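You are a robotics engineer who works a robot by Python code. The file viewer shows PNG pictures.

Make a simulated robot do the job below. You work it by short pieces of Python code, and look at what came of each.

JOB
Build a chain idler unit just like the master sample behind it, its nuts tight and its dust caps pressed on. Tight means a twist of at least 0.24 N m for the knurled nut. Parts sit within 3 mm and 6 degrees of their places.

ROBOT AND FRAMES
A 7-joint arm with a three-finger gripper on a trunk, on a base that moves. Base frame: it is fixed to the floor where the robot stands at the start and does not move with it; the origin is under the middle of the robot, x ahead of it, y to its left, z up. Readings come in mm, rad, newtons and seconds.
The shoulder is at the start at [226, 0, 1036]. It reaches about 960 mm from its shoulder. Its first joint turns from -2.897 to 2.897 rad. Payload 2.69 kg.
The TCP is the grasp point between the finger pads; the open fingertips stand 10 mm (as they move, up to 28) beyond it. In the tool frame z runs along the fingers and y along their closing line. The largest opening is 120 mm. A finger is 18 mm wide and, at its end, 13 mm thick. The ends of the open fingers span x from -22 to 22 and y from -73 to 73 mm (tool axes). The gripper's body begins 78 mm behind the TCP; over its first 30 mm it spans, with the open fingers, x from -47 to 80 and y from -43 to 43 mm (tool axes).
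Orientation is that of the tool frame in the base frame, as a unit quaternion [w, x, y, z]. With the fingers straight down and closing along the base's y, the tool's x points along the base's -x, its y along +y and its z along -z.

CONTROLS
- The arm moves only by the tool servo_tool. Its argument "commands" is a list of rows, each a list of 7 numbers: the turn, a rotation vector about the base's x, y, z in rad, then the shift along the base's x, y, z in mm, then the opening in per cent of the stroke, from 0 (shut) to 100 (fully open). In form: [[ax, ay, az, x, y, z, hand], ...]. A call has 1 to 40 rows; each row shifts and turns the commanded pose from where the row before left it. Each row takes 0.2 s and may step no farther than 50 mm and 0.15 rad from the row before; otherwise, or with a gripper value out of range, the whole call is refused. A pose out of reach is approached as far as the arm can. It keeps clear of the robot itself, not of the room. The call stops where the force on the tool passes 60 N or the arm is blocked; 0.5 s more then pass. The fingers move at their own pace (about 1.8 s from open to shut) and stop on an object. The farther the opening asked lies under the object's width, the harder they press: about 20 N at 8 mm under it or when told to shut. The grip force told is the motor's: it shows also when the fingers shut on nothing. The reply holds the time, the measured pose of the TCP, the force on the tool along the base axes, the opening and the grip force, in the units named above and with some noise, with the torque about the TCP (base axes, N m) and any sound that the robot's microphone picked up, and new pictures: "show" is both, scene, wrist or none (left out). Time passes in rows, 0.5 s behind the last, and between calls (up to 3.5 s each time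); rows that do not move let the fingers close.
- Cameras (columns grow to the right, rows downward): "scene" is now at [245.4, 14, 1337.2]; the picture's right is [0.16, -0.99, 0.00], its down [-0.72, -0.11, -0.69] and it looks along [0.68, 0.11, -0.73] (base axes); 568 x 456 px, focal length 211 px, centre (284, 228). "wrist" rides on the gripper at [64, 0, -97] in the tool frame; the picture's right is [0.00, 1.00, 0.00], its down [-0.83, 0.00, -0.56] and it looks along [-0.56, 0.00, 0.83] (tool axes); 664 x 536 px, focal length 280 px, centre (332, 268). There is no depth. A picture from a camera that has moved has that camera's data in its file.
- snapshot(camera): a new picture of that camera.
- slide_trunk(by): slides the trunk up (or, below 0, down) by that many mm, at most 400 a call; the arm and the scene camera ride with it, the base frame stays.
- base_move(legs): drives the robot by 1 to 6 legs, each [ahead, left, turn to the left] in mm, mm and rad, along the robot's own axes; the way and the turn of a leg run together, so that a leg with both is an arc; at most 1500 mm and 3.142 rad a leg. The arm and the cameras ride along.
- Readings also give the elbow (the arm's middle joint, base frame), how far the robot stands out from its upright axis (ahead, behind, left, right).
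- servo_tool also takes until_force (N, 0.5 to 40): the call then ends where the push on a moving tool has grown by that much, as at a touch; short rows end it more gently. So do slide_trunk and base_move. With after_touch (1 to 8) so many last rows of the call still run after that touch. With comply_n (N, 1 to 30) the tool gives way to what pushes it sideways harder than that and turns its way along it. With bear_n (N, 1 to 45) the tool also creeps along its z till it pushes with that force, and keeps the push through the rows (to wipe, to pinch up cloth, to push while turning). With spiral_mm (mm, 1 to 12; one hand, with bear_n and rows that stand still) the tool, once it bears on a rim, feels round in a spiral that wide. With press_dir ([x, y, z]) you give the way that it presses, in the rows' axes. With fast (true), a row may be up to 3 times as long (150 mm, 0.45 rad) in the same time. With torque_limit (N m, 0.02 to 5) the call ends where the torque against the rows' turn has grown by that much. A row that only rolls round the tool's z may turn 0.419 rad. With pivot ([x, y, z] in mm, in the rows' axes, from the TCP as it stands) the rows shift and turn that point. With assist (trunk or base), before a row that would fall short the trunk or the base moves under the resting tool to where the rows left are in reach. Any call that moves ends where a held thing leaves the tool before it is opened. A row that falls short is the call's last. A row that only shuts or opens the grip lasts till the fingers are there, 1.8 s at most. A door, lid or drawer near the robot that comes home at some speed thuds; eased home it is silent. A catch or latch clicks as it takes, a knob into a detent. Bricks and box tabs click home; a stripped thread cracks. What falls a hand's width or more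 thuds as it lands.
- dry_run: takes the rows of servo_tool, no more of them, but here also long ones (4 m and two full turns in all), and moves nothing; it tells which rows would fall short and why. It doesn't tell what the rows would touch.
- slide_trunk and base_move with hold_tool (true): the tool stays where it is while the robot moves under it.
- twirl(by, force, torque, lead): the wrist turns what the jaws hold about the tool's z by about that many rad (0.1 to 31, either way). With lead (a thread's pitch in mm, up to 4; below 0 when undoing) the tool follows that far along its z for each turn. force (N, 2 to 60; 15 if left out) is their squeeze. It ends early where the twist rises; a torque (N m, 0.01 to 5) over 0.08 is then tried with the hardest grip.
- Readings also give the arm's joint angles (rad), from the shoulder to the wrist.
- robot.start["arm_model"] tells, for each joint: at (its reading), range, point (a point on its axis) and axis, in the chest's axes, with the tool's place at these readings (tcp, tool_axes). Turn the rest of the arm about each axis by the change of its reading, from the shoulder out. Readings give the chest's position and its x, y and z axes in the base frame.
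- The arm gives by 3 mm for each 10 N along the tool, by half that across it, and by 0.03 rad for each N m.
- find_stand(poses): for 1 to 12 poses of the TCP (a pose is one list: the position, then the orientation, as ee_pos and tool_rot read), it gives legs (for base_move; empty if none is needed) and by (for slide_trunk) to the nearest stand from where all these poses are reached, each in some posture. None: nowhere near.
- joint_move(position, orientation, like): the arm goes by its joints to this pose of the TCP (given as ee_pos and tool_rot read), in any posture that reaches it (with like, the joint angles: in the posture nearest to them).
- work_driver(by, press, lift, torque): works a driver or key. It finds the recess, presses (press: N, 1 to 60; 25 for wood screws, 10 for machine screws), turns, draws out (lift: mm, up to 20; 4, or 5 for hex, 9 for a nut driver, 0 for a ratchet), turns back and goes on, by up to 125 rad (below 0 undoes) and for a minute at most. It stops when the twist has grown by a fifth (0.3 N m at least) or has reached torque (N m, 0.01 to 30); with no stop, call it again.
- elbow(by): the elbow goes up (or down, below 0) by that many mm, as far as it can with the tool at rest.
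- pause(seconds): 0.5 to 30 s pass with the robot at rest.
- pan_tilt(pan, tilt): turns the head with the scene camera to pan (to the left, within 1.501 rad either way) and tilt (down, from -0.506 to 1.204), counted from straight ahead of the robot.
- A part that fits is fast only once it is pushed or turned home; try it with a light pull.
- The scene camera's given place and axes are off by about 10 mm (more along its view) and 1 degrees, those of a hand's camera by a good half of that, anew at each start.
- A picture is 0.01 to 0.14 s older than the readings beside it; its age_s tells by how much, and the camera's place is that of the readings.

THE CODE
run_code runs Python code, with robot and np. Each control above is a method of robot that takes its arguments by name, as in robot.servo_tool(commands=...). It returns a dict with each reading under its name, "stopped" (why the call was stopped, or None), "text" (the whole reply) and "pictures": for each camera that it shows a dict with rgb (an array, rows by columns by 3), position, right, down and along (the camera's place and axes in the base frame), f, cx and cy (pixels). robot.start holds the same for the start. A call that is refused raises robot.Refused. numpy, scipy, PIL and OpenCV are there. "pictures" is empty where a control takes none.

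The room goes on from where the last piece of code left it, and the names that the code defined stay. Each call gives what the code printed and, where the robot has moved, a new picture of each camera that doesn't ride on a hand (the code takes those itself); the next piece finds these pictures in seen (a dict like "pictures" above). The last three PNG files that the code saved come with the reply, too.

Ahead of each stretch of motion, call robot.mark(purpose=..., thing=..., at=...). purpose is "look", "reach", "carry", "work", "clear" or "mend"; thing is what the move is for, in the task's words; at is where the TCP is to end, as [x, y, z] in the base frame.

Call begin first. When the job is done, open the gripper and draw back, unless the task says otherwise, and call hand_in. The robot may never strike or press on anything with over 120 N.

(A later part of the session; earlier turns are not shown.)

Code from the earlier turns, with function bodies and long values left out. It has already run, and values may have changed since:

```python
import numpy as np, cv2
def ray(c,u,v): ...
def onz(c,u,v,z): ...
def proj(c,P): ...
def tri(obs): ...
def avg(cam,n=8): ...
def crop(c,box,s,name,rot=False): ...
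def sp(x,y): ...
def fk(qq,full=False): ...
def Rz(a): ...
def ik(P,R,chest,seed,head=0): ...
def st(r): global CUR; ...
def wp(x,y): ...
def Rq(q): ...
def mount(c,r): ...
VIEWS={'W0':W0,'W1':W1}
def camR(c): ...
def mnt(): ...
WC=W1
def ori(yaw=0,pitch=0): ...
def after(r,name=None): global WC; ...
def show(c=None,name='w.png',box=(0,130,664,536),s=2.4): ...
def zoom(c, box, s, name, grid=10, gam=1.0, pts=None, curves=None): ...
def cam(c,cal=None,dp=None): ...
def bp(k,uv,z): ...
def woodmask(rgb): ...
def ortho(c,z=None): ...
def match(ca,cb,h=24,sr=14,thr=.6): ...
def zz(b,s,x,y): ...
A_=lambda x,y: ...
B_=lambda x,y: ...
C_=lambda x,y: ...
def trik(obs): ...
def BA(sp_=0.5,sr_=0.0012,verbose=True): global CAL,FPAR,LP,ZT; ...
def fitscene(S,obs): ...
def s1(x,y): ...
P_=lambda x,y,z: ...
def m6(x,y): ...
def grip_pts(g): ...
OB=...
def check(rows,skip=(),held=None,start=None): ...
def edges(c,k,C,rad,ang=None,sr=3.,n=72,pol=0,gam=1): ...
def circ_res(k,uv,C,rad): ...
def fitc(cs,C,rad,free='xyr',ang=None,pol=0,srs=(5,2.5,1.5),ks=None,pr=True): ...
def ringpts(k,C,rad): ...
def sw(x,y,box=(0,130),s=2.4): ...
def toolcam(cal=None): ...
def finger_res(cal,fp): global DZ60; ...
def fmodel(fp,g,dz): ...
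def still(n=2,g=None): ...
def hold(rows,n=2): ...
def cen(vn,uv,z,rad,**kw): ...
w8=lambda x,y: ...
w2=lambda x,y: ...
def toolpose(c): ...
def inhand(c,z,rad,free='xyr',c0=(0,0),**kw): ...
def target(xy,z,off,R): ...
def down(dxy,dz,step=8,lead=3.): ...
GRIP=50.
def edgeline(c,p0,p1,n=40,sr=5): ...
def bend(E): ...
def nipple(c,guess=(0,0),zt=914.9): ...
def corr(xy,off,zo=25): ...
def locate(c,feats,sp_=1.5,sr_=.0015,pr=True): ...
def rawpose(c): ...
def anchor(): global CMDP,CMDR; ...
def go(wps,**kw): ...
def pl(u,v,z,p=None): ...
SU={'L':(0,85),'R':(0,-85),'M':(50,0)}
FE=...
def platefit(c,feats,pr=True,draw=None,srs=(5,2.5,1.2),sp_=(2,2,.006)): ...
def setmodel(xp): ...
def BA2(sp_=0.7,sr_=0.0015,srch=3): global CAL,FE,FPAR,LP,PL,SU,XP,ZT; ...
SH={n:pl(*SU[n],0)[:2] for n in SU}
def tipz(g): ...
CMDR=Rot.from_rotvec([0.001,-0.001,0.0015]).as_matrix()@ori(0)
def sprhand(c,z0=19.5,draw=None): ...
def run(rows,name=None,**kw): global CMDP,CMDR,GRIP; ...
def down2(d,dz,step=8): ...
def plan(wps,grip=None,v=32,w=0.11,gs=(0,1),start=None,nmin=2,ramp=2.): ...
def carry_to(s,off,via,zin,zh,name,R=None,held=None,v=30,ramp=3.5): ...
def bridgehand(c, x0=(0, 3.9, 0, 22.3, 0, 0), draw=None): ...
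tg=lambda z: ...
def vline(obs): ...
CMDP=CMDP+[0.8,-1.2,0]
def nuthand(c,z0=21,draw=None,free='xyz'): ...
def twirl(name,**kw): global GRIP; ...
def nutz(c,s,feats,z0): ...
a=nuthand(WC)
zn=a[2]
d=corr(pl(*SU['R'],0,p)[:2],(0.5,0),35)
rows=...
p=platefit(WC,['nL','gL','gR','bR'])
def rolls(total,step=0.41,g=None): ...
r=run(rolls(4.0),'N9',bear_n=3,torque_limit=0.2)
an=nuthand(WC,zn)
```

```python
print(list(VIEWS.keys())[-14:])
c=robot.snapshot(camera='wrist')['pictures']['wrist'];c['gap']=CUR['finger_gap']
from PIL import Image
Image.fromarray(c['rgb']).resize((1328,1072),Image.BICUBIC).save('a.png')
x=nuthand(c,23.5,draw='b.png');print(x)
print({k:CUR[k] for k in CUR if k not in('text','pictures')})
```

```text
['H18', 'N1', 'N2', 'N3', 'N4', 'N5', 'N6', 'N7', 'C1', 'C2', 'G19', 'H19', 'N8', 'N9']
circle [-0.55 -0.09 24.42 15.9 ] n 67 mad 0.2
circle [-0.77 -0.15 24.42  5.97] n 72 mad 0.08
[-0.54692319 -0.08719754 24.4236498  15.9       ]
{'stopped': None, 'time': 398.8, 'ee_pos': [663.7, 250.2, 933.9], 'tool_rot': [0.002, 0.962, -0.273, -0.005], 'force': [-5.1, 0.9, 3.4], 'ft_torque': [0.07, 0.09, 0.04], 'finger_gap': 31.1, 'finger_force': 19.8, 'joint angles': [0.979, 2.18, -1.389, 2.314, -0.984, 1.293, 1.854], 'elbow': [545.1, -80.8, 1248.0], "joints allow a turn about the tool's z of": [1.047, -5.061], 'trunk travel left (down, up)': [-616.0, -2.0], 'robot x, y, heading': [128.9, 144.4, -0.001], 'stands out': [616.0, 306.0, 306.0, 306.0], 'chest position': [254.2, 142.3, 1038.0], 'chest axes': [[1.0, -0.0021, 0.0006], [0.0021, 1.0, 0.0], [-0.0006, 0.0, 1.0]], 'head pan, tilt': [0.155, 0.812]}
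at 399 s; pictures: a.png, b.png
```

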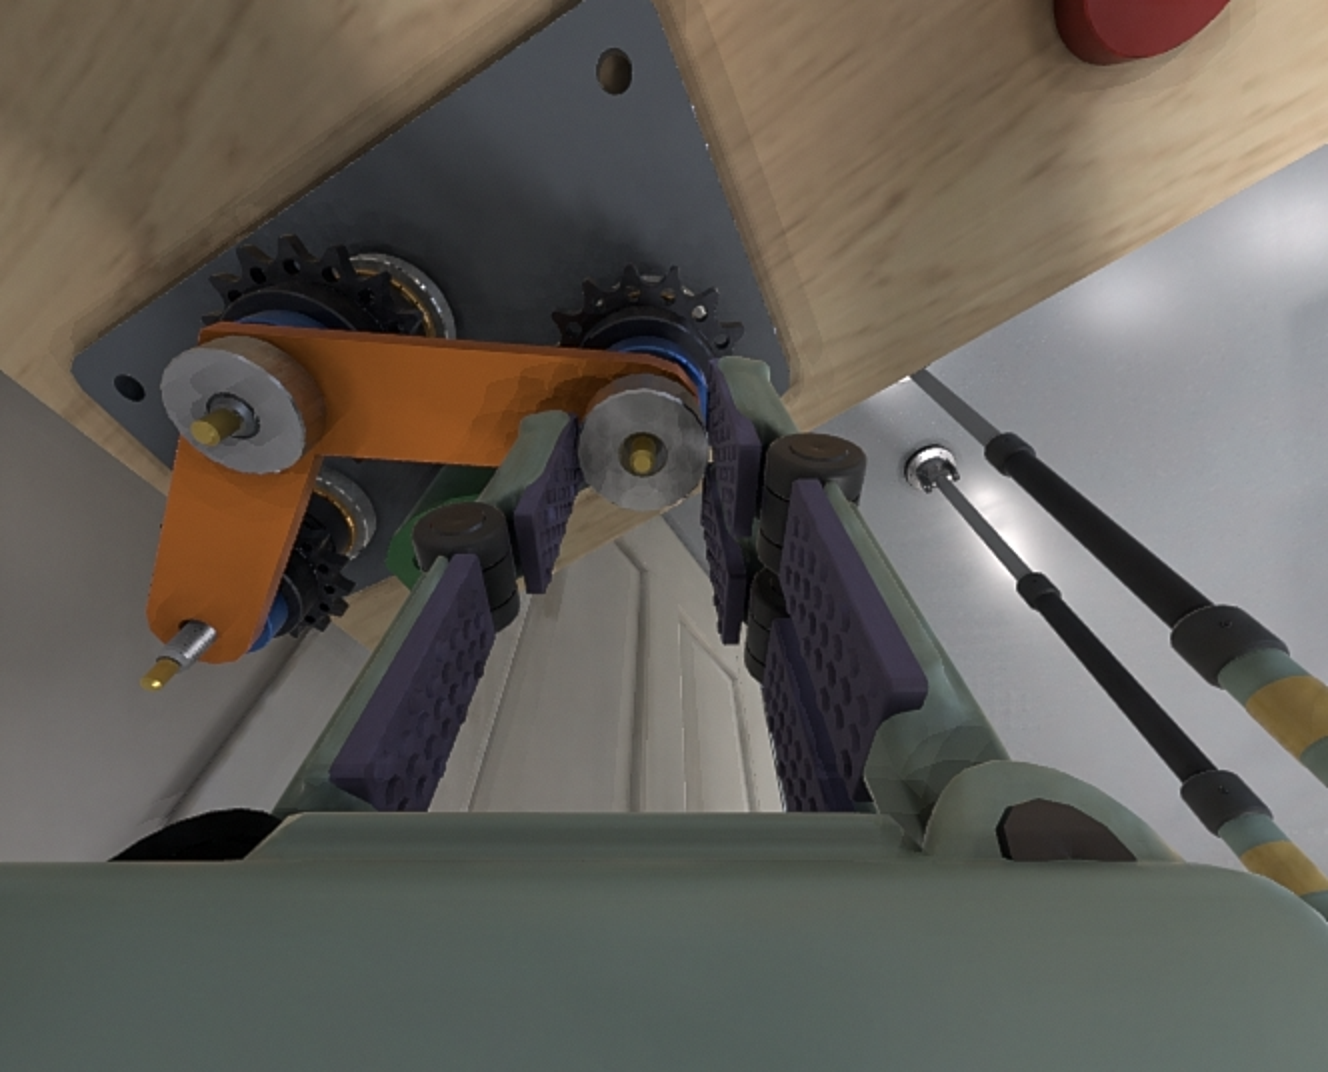

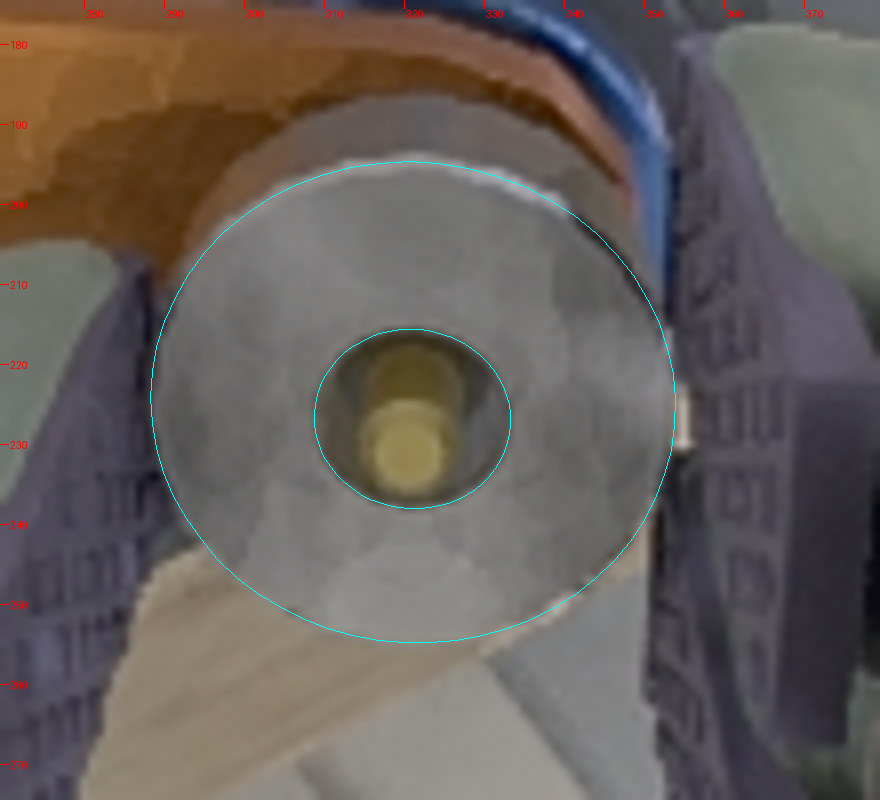

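```python
robot.mark(purpose='work',thing='knurled nut on the right shaft',at=[663.6,251,927.5])
g=41/1.2
rows=[[0,0,0,0,0,0,g],[0,0,0,0,0,0,g],[0,0,0,-0.3,0,-2,g],[0,0,0,-0.3,0,-2.5,g],[0,0,0,0,0,-1.7,g]]
r=run(hold(rows,1),'N10')
x=nuthand(WC,18.5,draw='b.png');print(x)
```

```text
t 401.0 pos [664.4, 250.1, 926.0] q [0.004, 0.963, -0.27, 0.0] F [0.2, 0.4, -0.2] T [0.03, 0.03, 0.01] gap 41.2 ff 0.1  
  tool [665.02 250.51 927.24] z [-0.002  -0.0067 -1.    ] yaw 148.9 j [0.955, 2.084, -1.372, 2.327, -1.063, 1.365, 1.911]
  > joints allow a turn about the tool's z of: [1.047, -5.061]
  e_cam [ 2.01 -0.43 -0.73] e_ee [ 1.39 -0.84 -1.98] erot [-0.0041 -0.0084  0.0086]
circle [-1.32 -0.48 16.52 15.9 ] n 71 mad 0.22
circle [-1.62 -0.66 16.52  5.96] n 72 mad 0.11
[-1.32369408 -0.48201431 16.52099246 15.9       ]
at 401 s; pictures: scene, b.png
```

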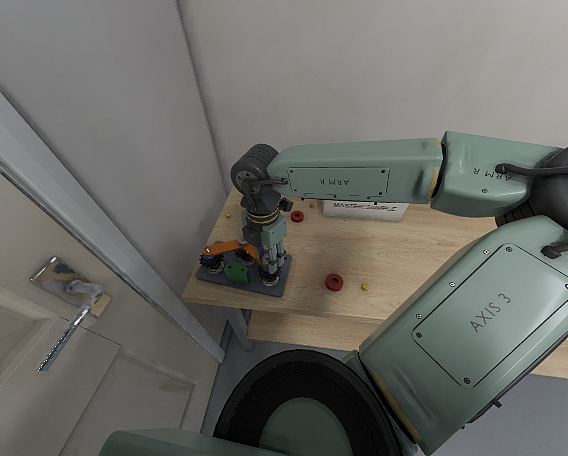

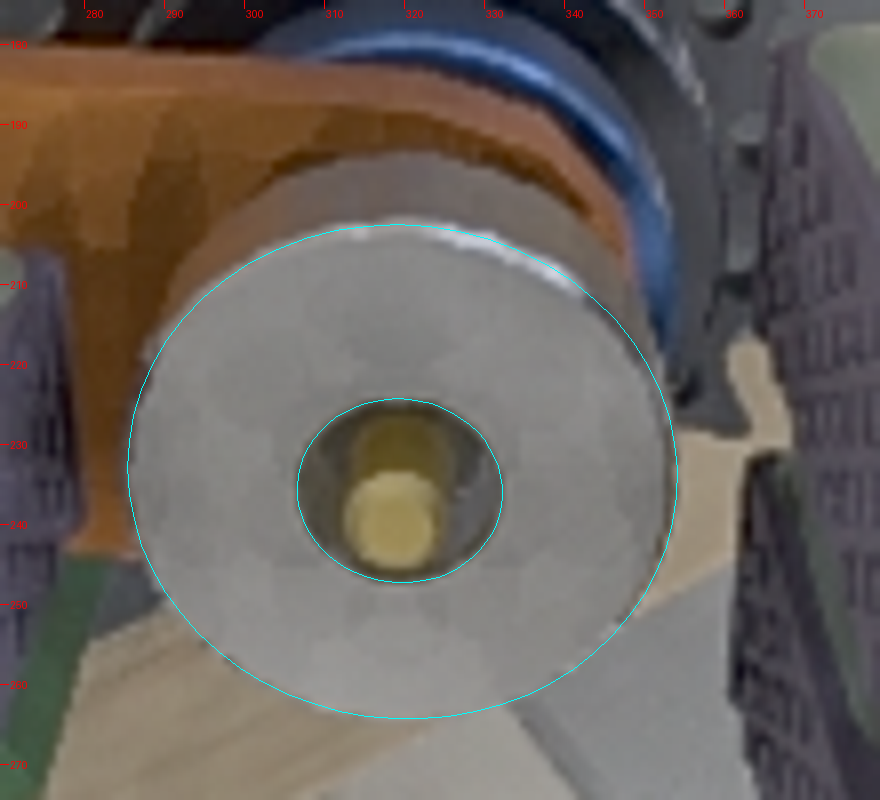

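```python
P,R=toolpose(WC);d=R@np.array([-1.3,-0.5,0]);print(d)
g=22/1.2
r=run([[0,0,0,float(d[0]),float(d[1]),0,g],[0,0,0,0,0,0,g],[0,0,0,0,0,0,g]],'N11')
r=twirl('N12',by=14,lead=1.5,torque=0.35)
Image.fromarray(WC['rgb']).resize((1328,1072),Image.BICUBIC).save('a.png')
```

```text
[-0.85482454  1.09965587 -0.00565386]
t 401.6 pos [662.6, 250.1, 926.5] q [0.005, 0.963, -0.27, 0.0] F [-0.3, -3.4, 0.3] T [-0.07, -0.02, 0.0] gap 30.7 ff 16.3  
  tool [663.27 250.87 926.34] z [-0.0017 -0.0092 -1.    ] yaw 148.68 j [0.941, 2.054, -1.363, 2.325, -1.079, 1.395, 1.93]
  > mean force: [0.28, -1.92, 0.01]
  > joints allow a turn about the tool's z of: [1.047, -5.061]
  e_cam [ 0.78 -1.04 -1.36] e_ee [ 0.11 -1.81 -1.2 ] erot [-0.0055 -0.0067  0.0028]
t 463.7 pos [663.4, 249.3, 933.8] q [-0.001, 0.836, 0.549, -0.009] F [0.1, -0.1, 0.4] T [0.03, -0.03, -0.02] gap 46.3 ff 0.0  
  tool [663.23 249.76 933.72] z [-0.016  -0.0075 -0.9998] yaw -113.5 j [0.799, 1.632, -1.157, 2.297, -1.227, 1.841, 0.394]
  > mean force: [-0.03, 0.2, 0.07]
  > fingers rolled: 13.998
  > strokes: 6
at 464 s; pictures: scene, a.png
```

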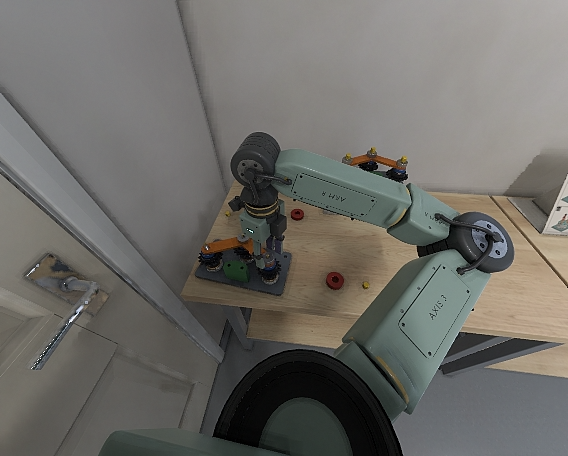

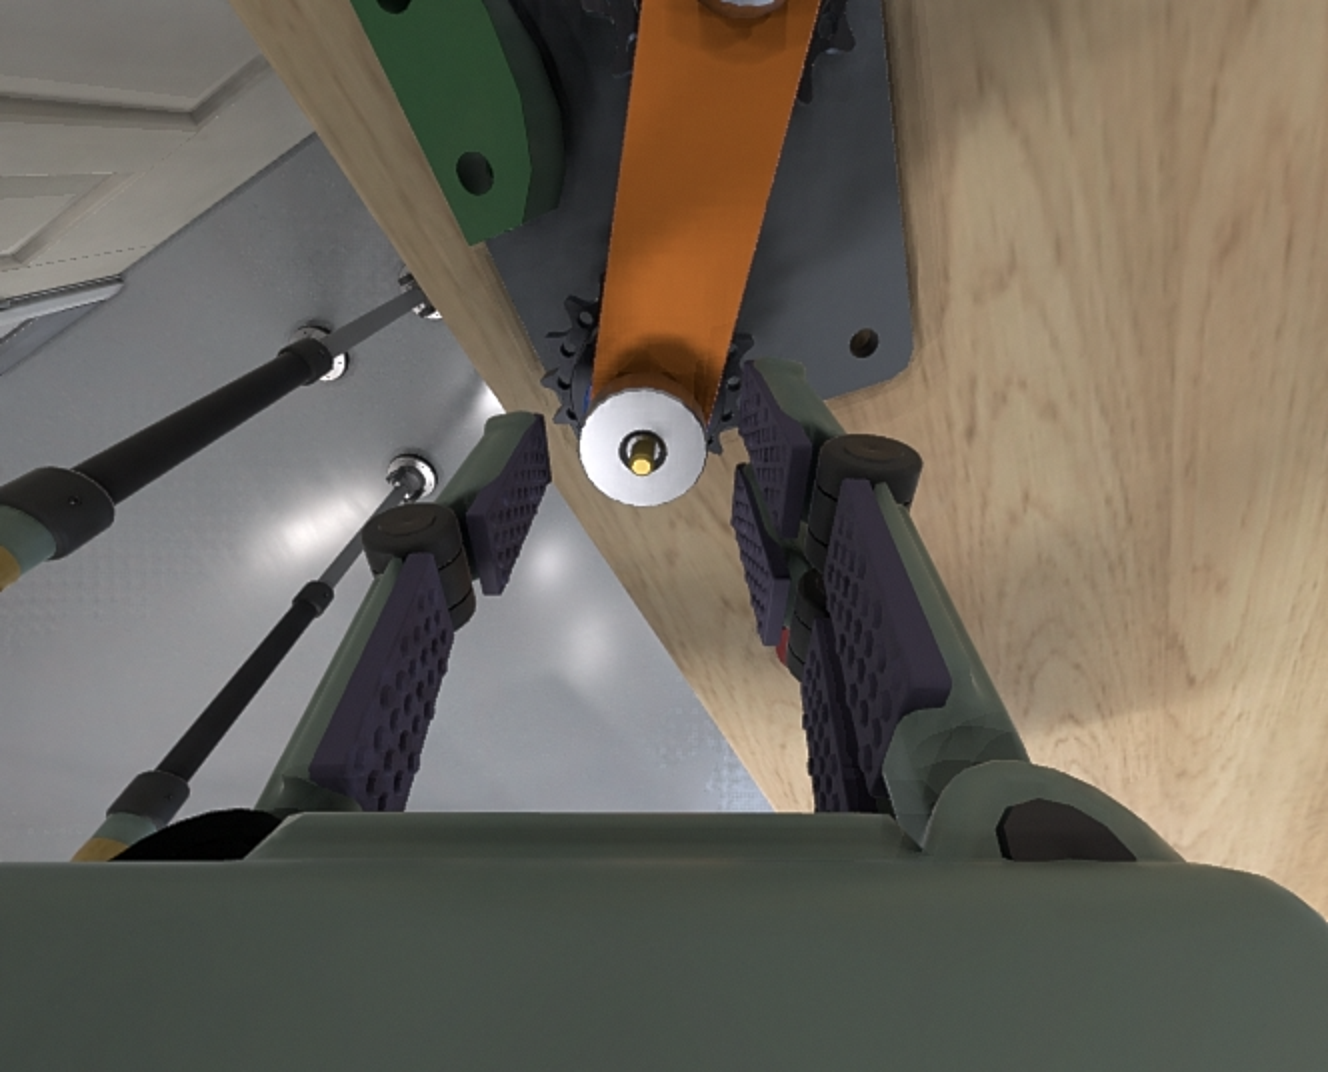

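```python
x=nuthand(WC,25.5,draw='b.png');print(x,toolpose(WC)[0][2]-x[2])
```

```text
circle [-2.45 -0.45 30.15 15.9 ] n 72 mad 0.1
circle [-2.63 -0.44 30.15  6.03] n 71 mad 0.07
[-2.44853526 -0.44625926 30.15029626 15.9       ] 903.5719971046366
at 464 s; pictures: b.png
```

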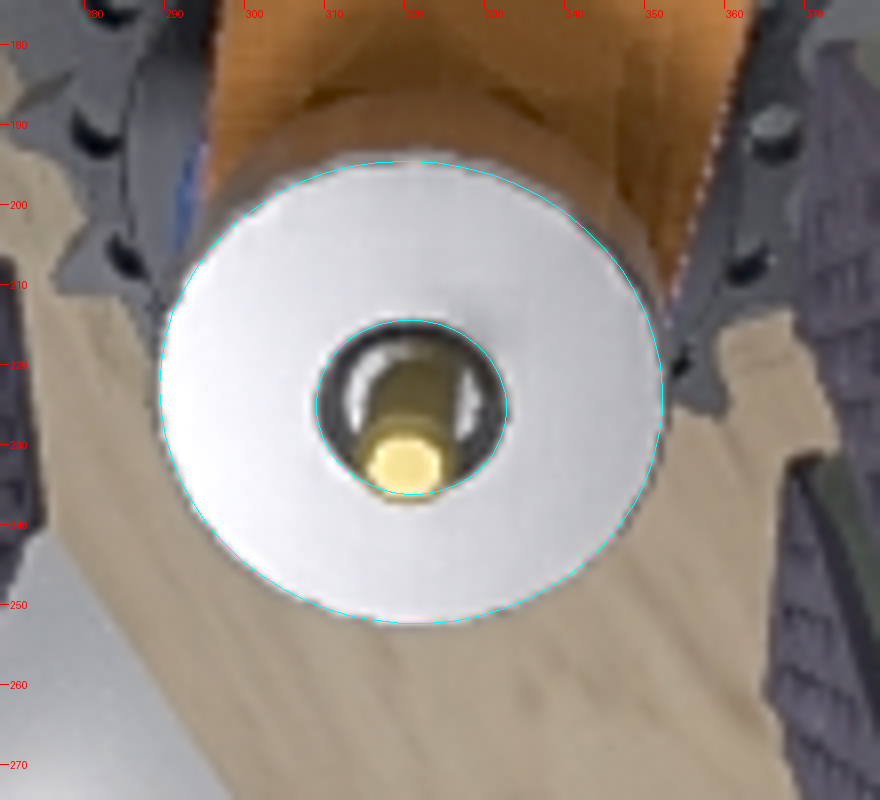

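```python
for z0 in (906,908):
    print(nutz(WC,'R',['hR','gR','gL','nR'],z0))
```

```text
plate [668.6946 333.981   -0.0728] [-0.2431 -0.0009 -0.0004] {'hR': (36, 0.17), 'gR': (36, 0.35), 'gL': (19, 0.1), 'nR': (27, 0.19)} tool [663.26 249.68 933.52]
circle [662.51 249.2  906.99  15.9 ] n 72 mad 0.24
circle [662.51 249.2  908.26   5.9 ] n 72 mad 0.17
907.6240077113143
plate [668.6946 333.981   -0.0728] [-0.2431 -0.0009 -0.0004] {'hR': (36, 0.17), 'gR': (36, 0.35), 'gL': (19, 0.1), 'nR': (27, 0.19)} tool [663.26 249.68 933.52]
circle [662.51 249.2  906.99  15.9 ] n 72 mad 0.24
circle [662.51 249.2  908.26   5.9 ] n 72 mad 0.17
907.6240101763935
at 464 s; pictures: none, as the robot has not moved
```

```python
def sinkrows(dxy,dz,g,level=True):
    P,R=toolpose(WC);z=R[:,2];rv=np.cross(z,[0,0,-1.]) if level else np.zeros(3)
    w=np.array([.25,.4,.35])
    return [[*map(float,rv*a),float(dxy[0]*a),float(dxy[1]*a),float(-dz*a),g/1.2] for a in w]
robot.mark(purpose='work',thing='knurled nut on the right shaft',at=[662.6,249.3,925.5])
r=run(sinkrows([-0.7,-0.4],8.0,42),'N13')
r=twirl('N14',by=16,lead=1.5,torque=0.35)
Image.fromarray(WC['rgb']).resize((1328,1072),Image.BICUBIC).save('a.png')
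```

```text
t 464.8 pos [662.4, 250.1, 926.4] q [-0.001, 0.836, 0.549, 0.001] F [-0.8, 0.5, -0.1] T [0.0, -0.02, -0.03] gap 42.7 ff 0.1  
  tool [663.25 249.86 925.78] z [ 0.0023  0.0038 -1.    ] yaw -113.52 j [0.848, 1.702, -1.21, 2.325, -1.225, 1.733, 0.367]
  > joints allow a turn about the tool's z of: [2.793, -3.316]
  e_cam [0.64 0.73 0.02] e_ee [-0.21  0.97  0.64] erot [ 0.0029 -0.0027 -0.0004]
t 522.8 pos [664.6, 250.0, 922.4] q [0.001, 0.995, -0.1, 0.005] F [0.3, -0.5, 0.5] T [0.0, 0.0, 0.02] gap 47.0 ff 0.0 STOP it turns too hard, or the strokes slip, at about 0.21 N m
  tool [663.51 251.54 921.74] z [ 0.0096 -0.0024 -1.    ] yaw 168.64 j [0.927, 1.957, -1.304, 2.325, -1.121, 1.492, 1.63]
  > mean force: [-0.21, 0.06, 0.09]
  > fingers rolled: 13.736
  > strokes: 7
  > stopped: it turns too hard, or the strokes slip, at about 0.21 N m
at 523 s; pictures: scene, a.png
```

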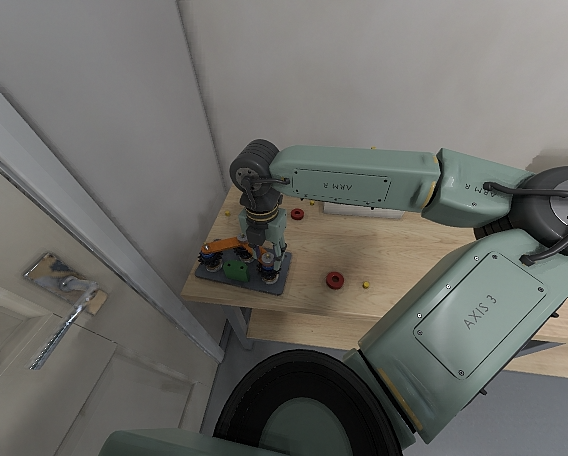

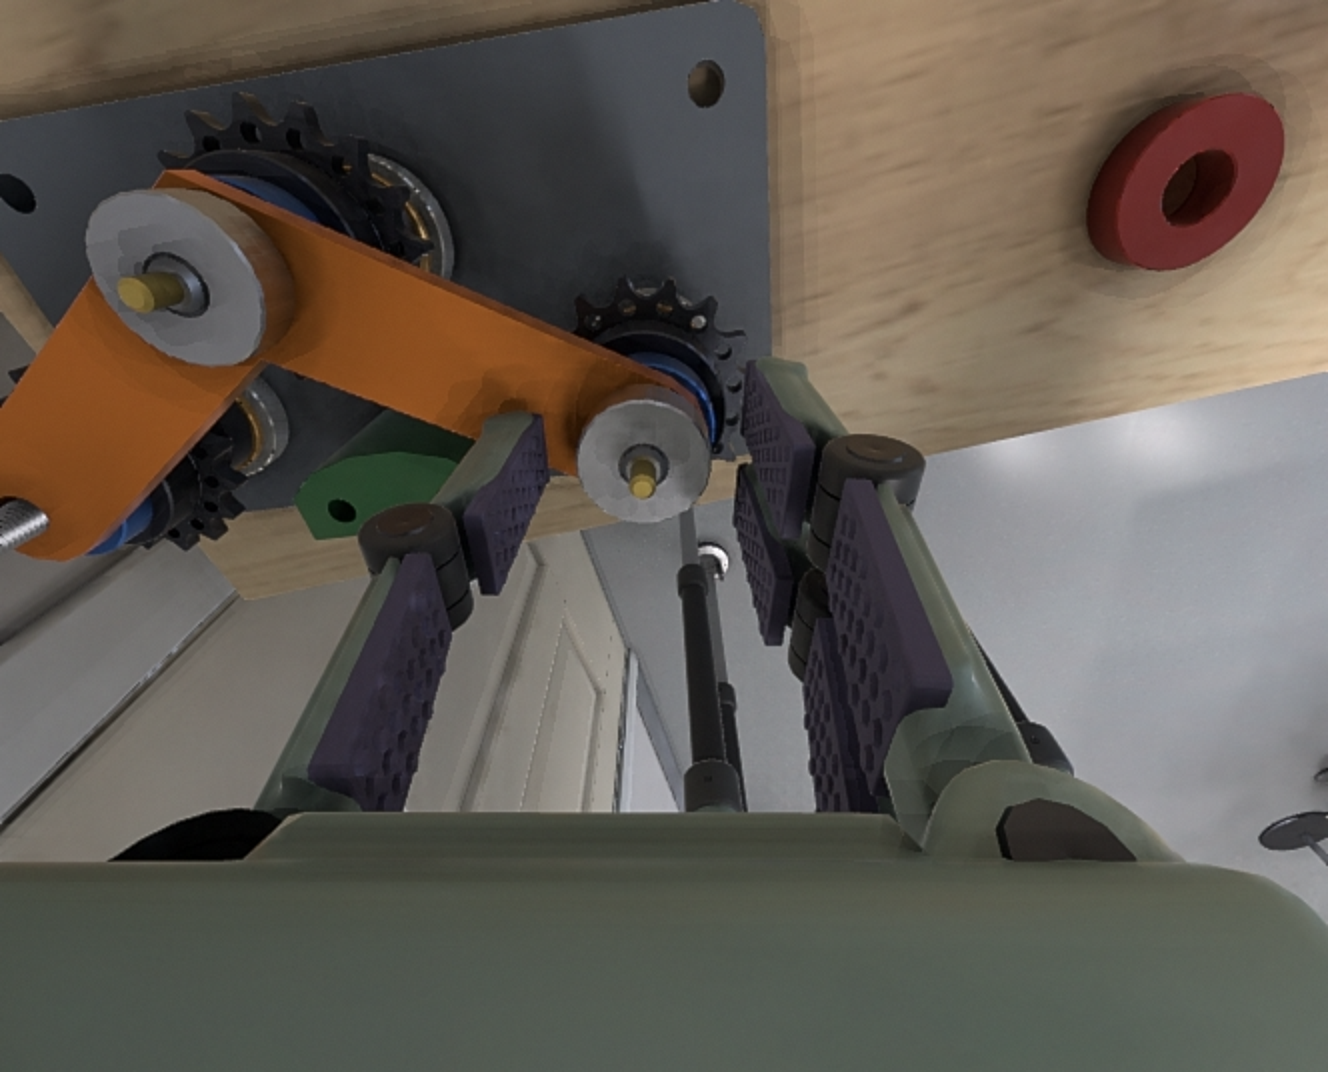

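```python
print(nutz(WC,'R',['hR','nM','nR'],905))
print(nutz(WC,'M',['hR','nM','nR'],905))
x=nuthand(WC,17,draw='b.png',free='xy');print(x,toolpose(WC)[0][2]-x[2])
zoom(WC,(220,150,420,300),6,'c.png',gam=.7)
```

```text
plate [668.725  336.2525  -0.0687] [1.2705 0.0003 0.0003] {'hR': (36, 0.32), 'nM': (36, 0.1), 'nR': (36, 0.11)} tool [663.48 251.57 923.04]
circle [662.89 251.44 904.02  15.9 ] n 71 mad 0.24
circle [662.89 251.44 905.04   5.9 ] n 61 mad 0.11
904.5261364451962
plate [668.725  336.2525  -0.0687] [1.2705 0.0003 0.0003] {'hR': (36, 0.32), 'nM': (36, 0.1), 'nR': (36, 0.11)} tool [663.48 251.57 923.04]
circle [718.65 332.82 904.5   15.9 ] n 72 mad 0.2
circle [718.65 332.82 905.07   5.9 ] n 68 mad 0.1
904.7819331284613
circle [ 0.46  0.15 17.   15.9 ] n 61 mad 0.23
circle [-0.21  0.2  17.    5.84] n 61 mad 0.07
[ 0.46157867  0.14763856 17.         15.9       ] 906.0377251264081
at 523 s; pictures: b.png, c.png
```

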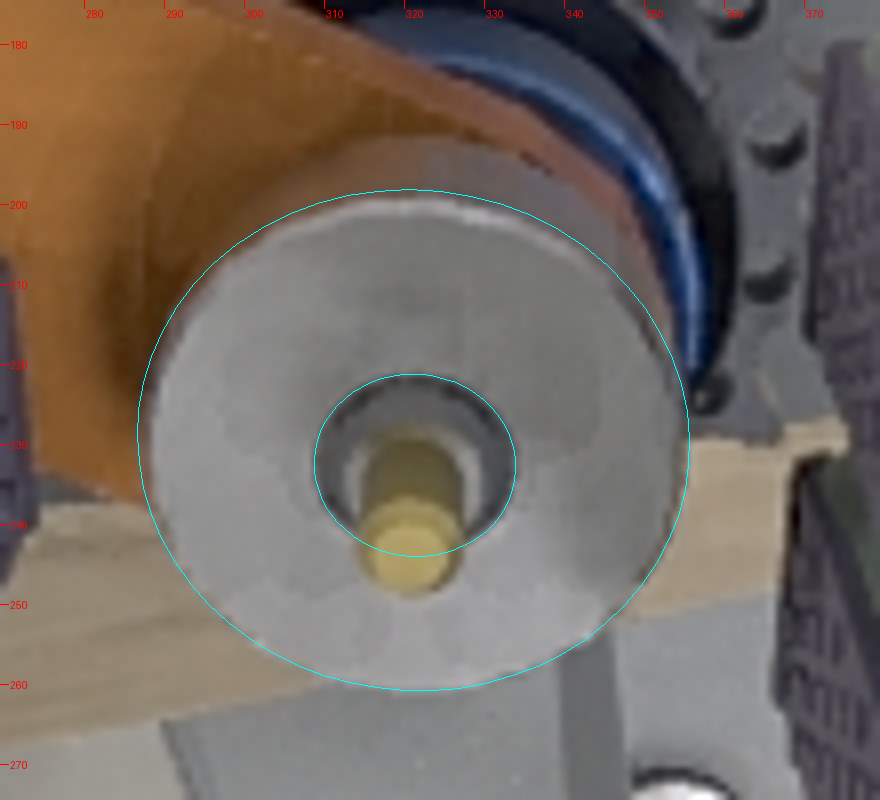

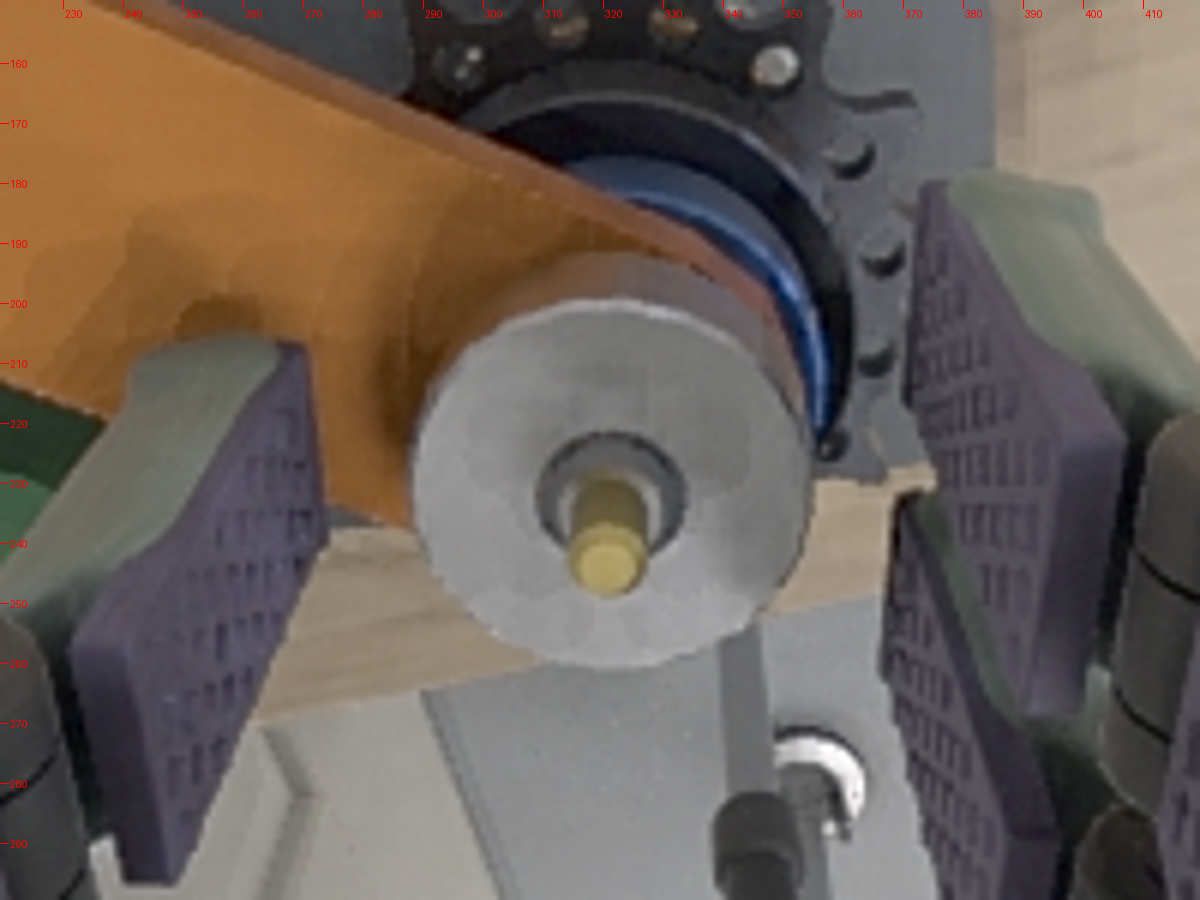

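```python
robot.mark(purpose='work',thing='knurled nut on the right shaft',at=[663.3,251.4,924])
r=run([[0,0,0,0,0,1.2,10],[0,0,0,0,0,0.3,10],[0,0,0,0,0,0,10],[0,0,0,0,0,0,10],[0,0,0,0,0,0,10]],'N15')
ax=CMDR[:,2]
rows=[[*map(float,ax*0.02),0,0,0,GRIP] for _ in range(40)]
r=run(rows,'N16',torque_limit=0.32)
print(r['text'])
```

```text
t 523.9 pos [664.3, 250.9, 923.5] q [0.001, 0.995, -0.099, 0.006] F [2.3, -0.6, -0.3] T [-0.01, -0.02, 0.06] gap 31.1 ff 19.8  
  tool [664.35 251.14 924.98] z [ 0.0091 -0.001  -1.    ] yaw 168.68 j [0.909, 1.899, -1.276, 2.321, -1.143, 1.553, 1.655]
  > mean force: [1.23, -0.13, 0.54]
  > joints allow a turn about the tool's z of: [1.396, -4.712]
  e_cam [0.3  0.37 1.41] e_ee [ 0.25  0.13 -0.07] erot [0.0014 0.0005 0.0005]
t 532.1 pos [664.6, 249.6, 924.1] q [0.002, 0.953, -0.303, 0.004] F [0.3, -0.6, -0.4] T [-0.05, -0.01, 0.02] gap 31.1 ff 20.1 STOP stopped in row 23: the torque grew by the amount asked; the commanded pose is now the measured one
  tool [664.62 251.18 924.52] z [ 0.0054 -0.0069 -1.    ] yaw 144.67 j [0.913, 1.915, -1.285, 2.32, -1.134, 1.543, 2.065]
  > joints allow a turn about the tool's z of: [1.047, -5.236]
  > stopped in row 23: the torque grew by the amount asked; the commanded pose is now the measured one
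  e_cam [0.52 0.36 0.81] e_ee [ 0.49 -1.22  0.39] erot [-0.0076  0.0057  0.3814]
time: 532.1
ee_pos: [664.6, 249.6, 924.1]
tool_rot: [0.002, 0.953, -0.303, 0.004]
force: [0.3, -0.6, -0.4]
ft_torque: [-0.05, -0.01, 0.02]
finger_gap: 31.1
finger_force: 20.1
joint angles: [0.913, 1.915, -1.285, 2.32, -1.134, 1.543, 2.065]
elbow: [585.8, -100.4, 1156.0]
joints allow a turn about the tool's z of: [1.047, -5.236]
trunk travel left (down, up): [-603.0, 10.0]
robot x, y, heading: [128.9, 144.4, -0.001]
stands out: [612.0, 306.0, 306.0, 310.0]
chest position: [254.5, 141.7, 1026.3]
chest axes: [[1.0, -0.0022, 0.0], [0.0022, 1.0, 0.0001], [0.0, -0.0001, 1.0]]
head pan, tilt: [0.155, 0.812]
stopped in row 23: the torque grew by the amount asked; the commanded pose is now the measured one
at 532 s; pictures: scene
```

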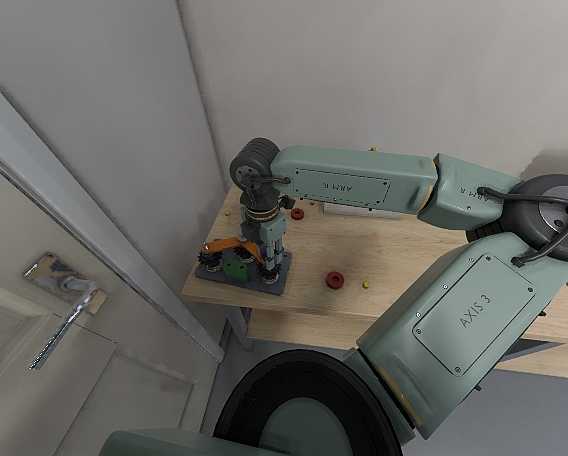

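```python
anchor();OB['nutR']=OB.get('nutM') and (663,251,*OB['nutM'][2:]) if False else None
del OB['nutR']
print({k:OB[k] for k in OB})
```

```text
{'mL': (1019, 60, 30, 1006), 'mM': (1080, -25, 30, 1006), 'mR': (1028, -112, 30, 1006), 'shL': (np.float64(676.2), np.float64(419.5), 10, 915), 'shM': (np.float64(720.2), np.float64(331.0), 10, 915), 'shR': (np.float64(664.3), np.float64(249.6), 10, 915), 'red1': (938, 205, 21, 813), 'red2': (680, 70, 21, 813), 'cap1': (1010, 156, 7, 812), 'cap2': (900, 461, 7, 812), 'cap3': (683, -15, 7, 812), 'nut3': (667, -232, 15, 812), 'buL': (np.float64(676.443281429667), np.float64(418.96004903235803), 16, 874), 'buR': (np.float64(664.5508427682278), np.float64(249.35972499343245), 16, 874), 'buM': (np.float64(720.4164182838267), np.float64(330.6595229374648), 16, 874), 'guide-18': (np.float64(651.2820761562692), np.float64(317.46305152761), 14, 867), 'guide0': (np.float64(652.5411513849657), np.float64(335.4189622415917), 14, 867), 'guide18': (np.float64(653.8002266136622), np.float64(353.37487295557344), 14, 867), 'spM': (np.float64(720.4164182838267), np.float64(330.6595229374648), 34, 860), 'hubM': (np.float64(720.4164182838267), np.float64(330.6595229374648), 23, 872), 'spR': (np.float64(664.5508427682278), np.float64(249.35972499343245), 34, 860), 'hubR': (np.float64(664.5508427682278), np.float64(249.35972499343245), 23, 872), 'spL': (np.float64(676.443281429667), np.float64(418.96004903235803), 34, 860), 'hubL': (np.float64(676.443281429667), np.float64(418.96004903235803), 23, 872), 'blL': (np.float64(676.443281429667), np.float64(418.96004903235803), 18, 885), 'blM': (np.float64(720.4164182838267), np.float64(330.6595229374648), 18, 885), 'blR': (np.float64(664.5508427682278), np.float64(249.35972499343245), 18, 885), 'br-1_0.00':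 (np.float64(720.3745918600076), np.float64(330.6624558220717), 16, 893), 'br1_0.00': (np.float64(720.3745918600076), np.float64(330.6624558220717), 16, 893), 'br-1_0.17': (np.float64(711.0707313957643), np.float64(317.11339425490854), 16, 893), 'br1_0.17': (np.float64(713.0526090705642), np.float64(345.37732778617607), 16, 893), 'br-1_0.33': (np.float64(701.7668709315209), np.float64(303.56433268774543), 16, 893), 'br1_0.33': (np.float64(705.7306262811209), np.float64(360.0921997502804), 16, 893), 'br-1_0.50': (np.float64(692.4630104672775), np.float64(290.0152711205822), 16, 893), 'br1_0.50': (np.float64(698.4086434916775), np.float64(374.8070717143847), 16, 893), 'br-1_0.67': (np.float64(683.1591500030341), np.float64(276.46620955341905), 16, 893), 'br1_0.67': (np.float64(691.0866607022341), np.float64(389.52194367848904), 16, 893), 'br-1_0.83': (np.float64(673.8552895387908), np.float64(262.91714798625594), 16, 893), 'br1_0.83': (np.float64(683.7646779127907), np.float64(404.23681564259334), 16, 893), 'br-1_1.00': (np.float64(664.5514290745474), np.float64(249.36808641909275), 16, 893), 'br1_1.00': (np.float64(676.4426951233473), np.float64(418.95168760669776), 16, 893), 'nutM': (np.float64(720.4164182838267), np.float64(330.6595229374648), 16, 905)}
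at 532 s; pictures: none, as the robot has not moved
```

```python
OB['nutR']=(663,251,16,905)
robot.mark(purpose='clear',thing='knurled nut on the right shaft',at=[664,251,958])
g=46/1.2
pre=[[0,0,0,0,0,0,g]]
G0=GRIP;GRIP=g
n3=np.array([666.6,-230.6])
rowsA=go([((CMDP[0],CMDP[1],955),None),((665,190,975),ori(165)),((667,-170,915),ori(250)),((n3[0],n3[1],864),ori(260))],v=38,w=.12,ramp=3.)
check(pre+rowsA,skip=['shR','nutR','nut3'])
GRIP=G0
print(np.round(rowsA[:6],2))
```

```text
rows 22 clear [((2.6, 0), 'br-1_0.50'), ((2.6, 0), 'br-1_0.67'), ((2.7, 0), 'br-1_0.83'), ((6.3, 0), 'br-1_1.00'), ((11.4, 0), 'blR'), ((12.6, 0), 'br-1_0.33'), ((22.6, 0), 'buR'), ((23.8, 0), 'hubR')] every row is in reach
[[  0.     0.     0.     0.     0.    10.72  38.33]
 [  0.     0.     0.     0.     0.    19.73  38.33]
 [  0.     0.     0.1    0.06  -8.45  10.18  38.33]
 [  0.     0.     0.12   0.15 -23.1    7.24  38.33]
 [  0.     0.     0.12   0.17 -26.24   2.8   38.33]
 [  0.     0.     0.12   0.15 -23.67  -0.28  38.33]]
at 532 s; pictures: scene
```

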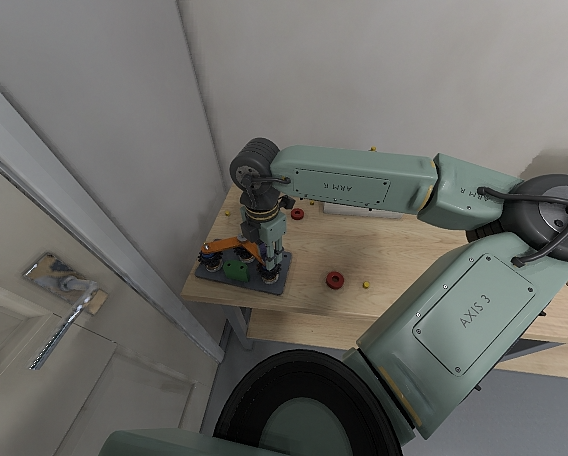

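```python
robot.mark(purpose='reach',thing='third knurled nut',at=[666.6,-230.6,831.5])
r=run(hold(pre+rowsA),'C3')
P,R=toolpose(WC)
x=fitc(WC,[n3[0],n3[1],811.2],15.9,'xy',srs=(6,3,1.2))[0];print(x)
y=fitc(WC,x[:3],5.9,'xy',srs=(2,1.2))[0]
zoom(WC,(260,120,400,250),7,'b.png',gam=.7,curves=[ringpts(cam(WC),x,15.9),ringpts(cam(WC),y,5.9)])
```

```text
t 537.6 pos [666.9, -231.8, 861.3] q [0.001, 0.766, 0.643, 0.001] F [-0.6, 0.1, -0.2] T [-0.01, 0.01, -0.04] gap 45.5 ff 0.1  
  tool [ 666.05 -231.44  861.73] z [ 0.002  -0.0002 -1.    ] yaw -99.89 j [1.799, 1.66, -1.454, 1.84, -1.454, 1.658, -1.349]
  > mean force: [-0.26, -0.44, -0.47]
  > joints allow a turn about the tool's z of: [4.363, -1.571]
  e_cam [-0.55 -0.84 -2.27] e_ee [ 0.3 -1.2 -2.7] erot [-0.0002 -0.002   0.0019]
circle [ 665.37 -230.63  811.2    15.9 ] n 65 mad 0.41
[ 665.36930055 -230.62821627  811.2          15.9       ]
circle [ 665.17 -231.03  811.2     5.9 ] n 72 mad 0.25
at 538 s; pictures: scene, b.png
```

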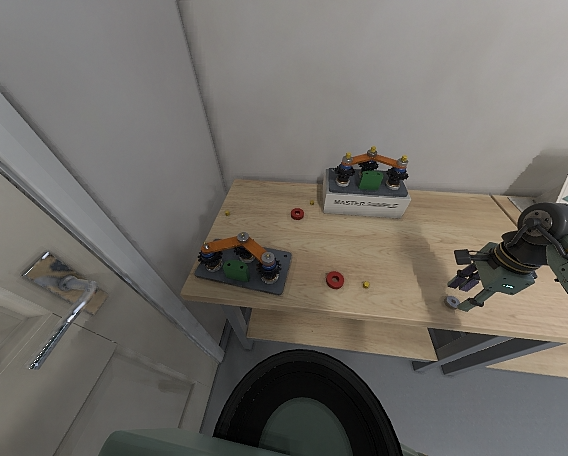

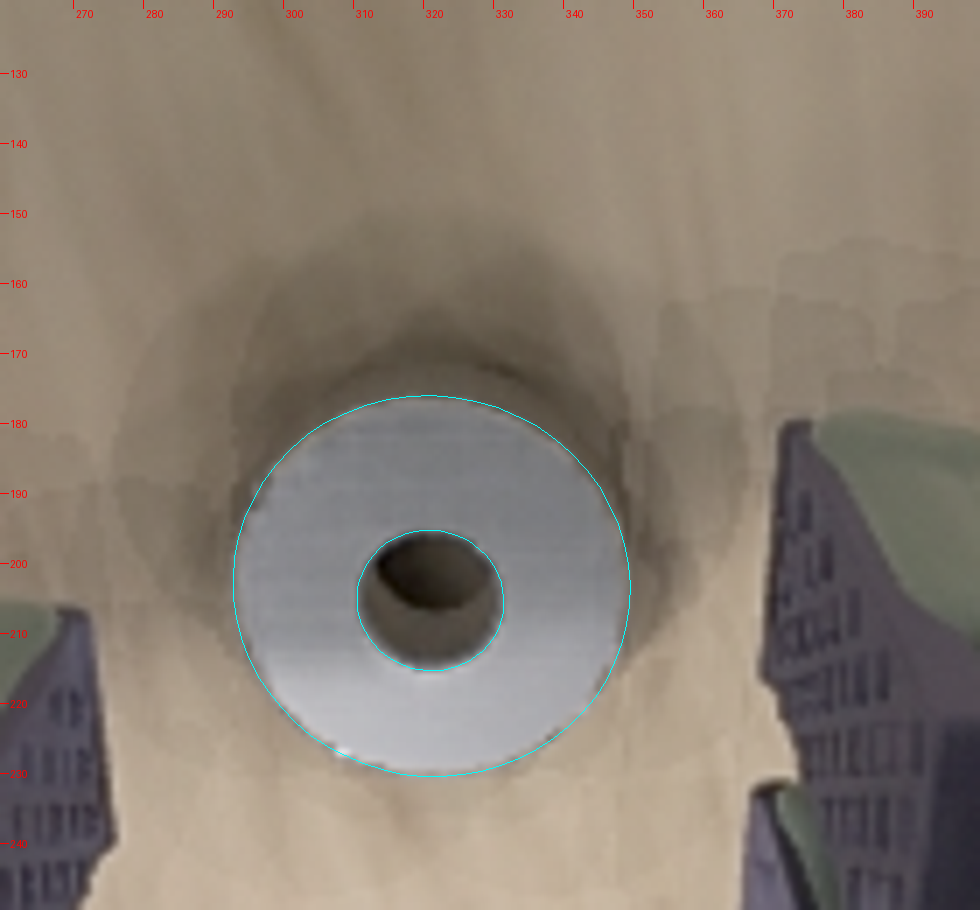

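```python
d=np.array([665.3,-230.8])-P[:2]
rows=go([(CMDP+np.array([d[0],d[1],831.7-(P[2]+CUR['ee_pos'][2])/2]),None)],v=12)
print(np.round(rows,2))
r=run(rows+still(1)+still(1,18)+still(1,18),'G20')
x=nuthand(WC,20.5,draw='b.png');print(x)
```

```text
[[ 0.    0.    0.   -0.09  0.08 -3.56 38.33]
 [ 0.    0.    0.   -0.22  0.19 -8.65 38.33]
 [ 0.    0.    0.   -0.25  0.21 -9.78 38.33]
 [ 0.    0.    0.   -0.15  0.13 -5.87 38.33]
 [ 0.    0.    0.   -0.05  0.04 -1.96 38.33]]
t 539.8 pos [665.4, -230.9, 831.8] q [0.001, 0.766, 0.643, 0.001] F [-0.1, -0.1, -0.1] T [0.01, 0.01, -0.03] gap 31.3 ff 19.4  
  tool [ 665.77 -230.54  832.33] z [ 0.0023 -0.0003 -1.    ] yaw -99.99 j [1.805, 1.625, -1.503, 1.857, -1.501, 1.62, -1.344]
  > mean force: [-0.06, -0.15, -0.03]
  > joints allow a turn about the tool's z of: [4.363, -1.571]
  e_cam [-0.06 -0.37 -1.35] e_ee [-0.43 -0.74 -1.89] erot [-0.0003 -0.0018 -0.0003]
circle [-1.97 -0.45 24.9  15.9 ] n 68 mad 0.14
circle [-2.3  -0.35 24.9   5.95] n 72 mad 0.12
[-1.97185261 -0.45077189 24.90200197 15.9       ]
at 540 s; pictures: scene, b.png
```

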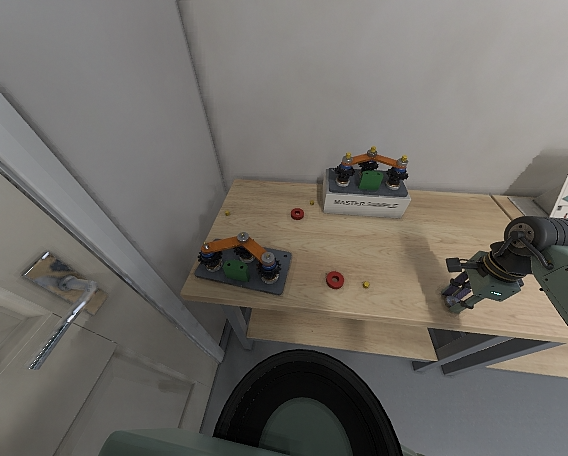

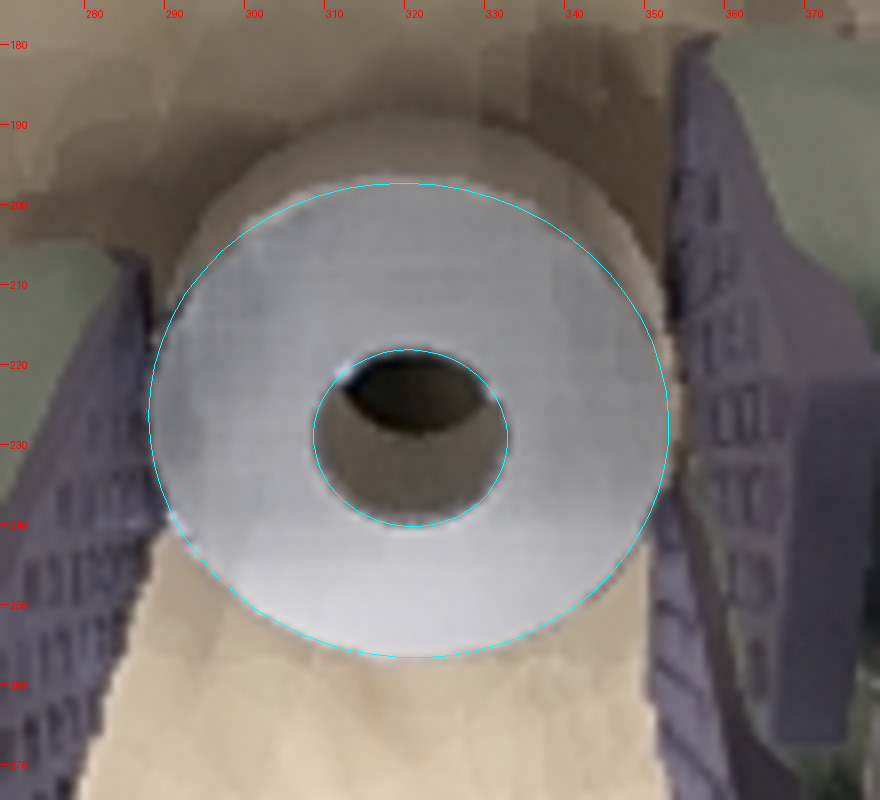

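```python
x=nuthand(WC,20.8,free='xy');off=x[:2]
SH['L']=np.array(pl(*SU['L'],900,np.array([669.3,335.2,-0.070]))[:2]);print(SH['L'])
robot.mark(purpose='carry',thing='third knurled nut',at=[float(SH['L'][0]),float(SH['L'][1]),934])
Rf=ori(20)
r=carry_to('L',off,[((CMDP[0],CMDP[1],850),None),((665,-150,925),ori(275)),((668,200,975),ori(350)),((673,385,975),ori(17))],966,955,'H20',R=Rf,held=(16,33),v=34)
x=nuthand(WC,20.8,free='xy',draw='b.png')
show(1.5)
```

```text
circle [ 0.62 -0.34 20.8  15.9 ] n 66 mad 0.25
circle [-0.32 -0.19 20.8   5.76] n 72 mad 0.12
[675.24572828 420.00019645]
rows 26 clear [((-0.9, 0), 'nut3'), ((2.5, 0), 'table')] every row is in reach
t 545.6 pos [675.9, 419.7, 956.1] q [-0.002, -0.174, 0.985, 0.001] F [0.1, 0.6, -1.5] T [0.0, -0.02, 0.02] gap 31.3 ff 19.6  
  tool [676.35 419.92 954.6 ] z [-0.0055 -0.001  -1.    ] yaw 19.96 j [0.347, 1.92, -1.368, 1.983, -1.168, 1.607, -1.813]
  > mean force: [-0.18, 0.19, -0.57]
  > joints allow a turn about the tool's z of: [4.887, -1.222]
  e_cam [ 0.64 -0.61 -0.4 ] e_ee [ 0.19 -0.83  1.1 ] erot [-0.001   0.0055 -0.0006]
circle [ 0.25 -0.22 20.8  15.9 ] n 62 mad 0.29
circle [-0.25 -0.22 20.8   5.77] n 58 mad 0.11
Traceback (most recent call last):
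  File "code120", line 7, in <module>
    show(1.5)
    ~~~~^^^^^
  File "code10", line 48, in show
    im=Image.fromarray(c['rgb'][::-1,::-1]).crop(box);im.resize((int(im.width*s),int(im.height*s)),Image.BICUBIC).save(name)
                       ~^^^^^^^
TypeError: 'float' object is not subscriptable
at 546 s; pictures: scene, b.png
```

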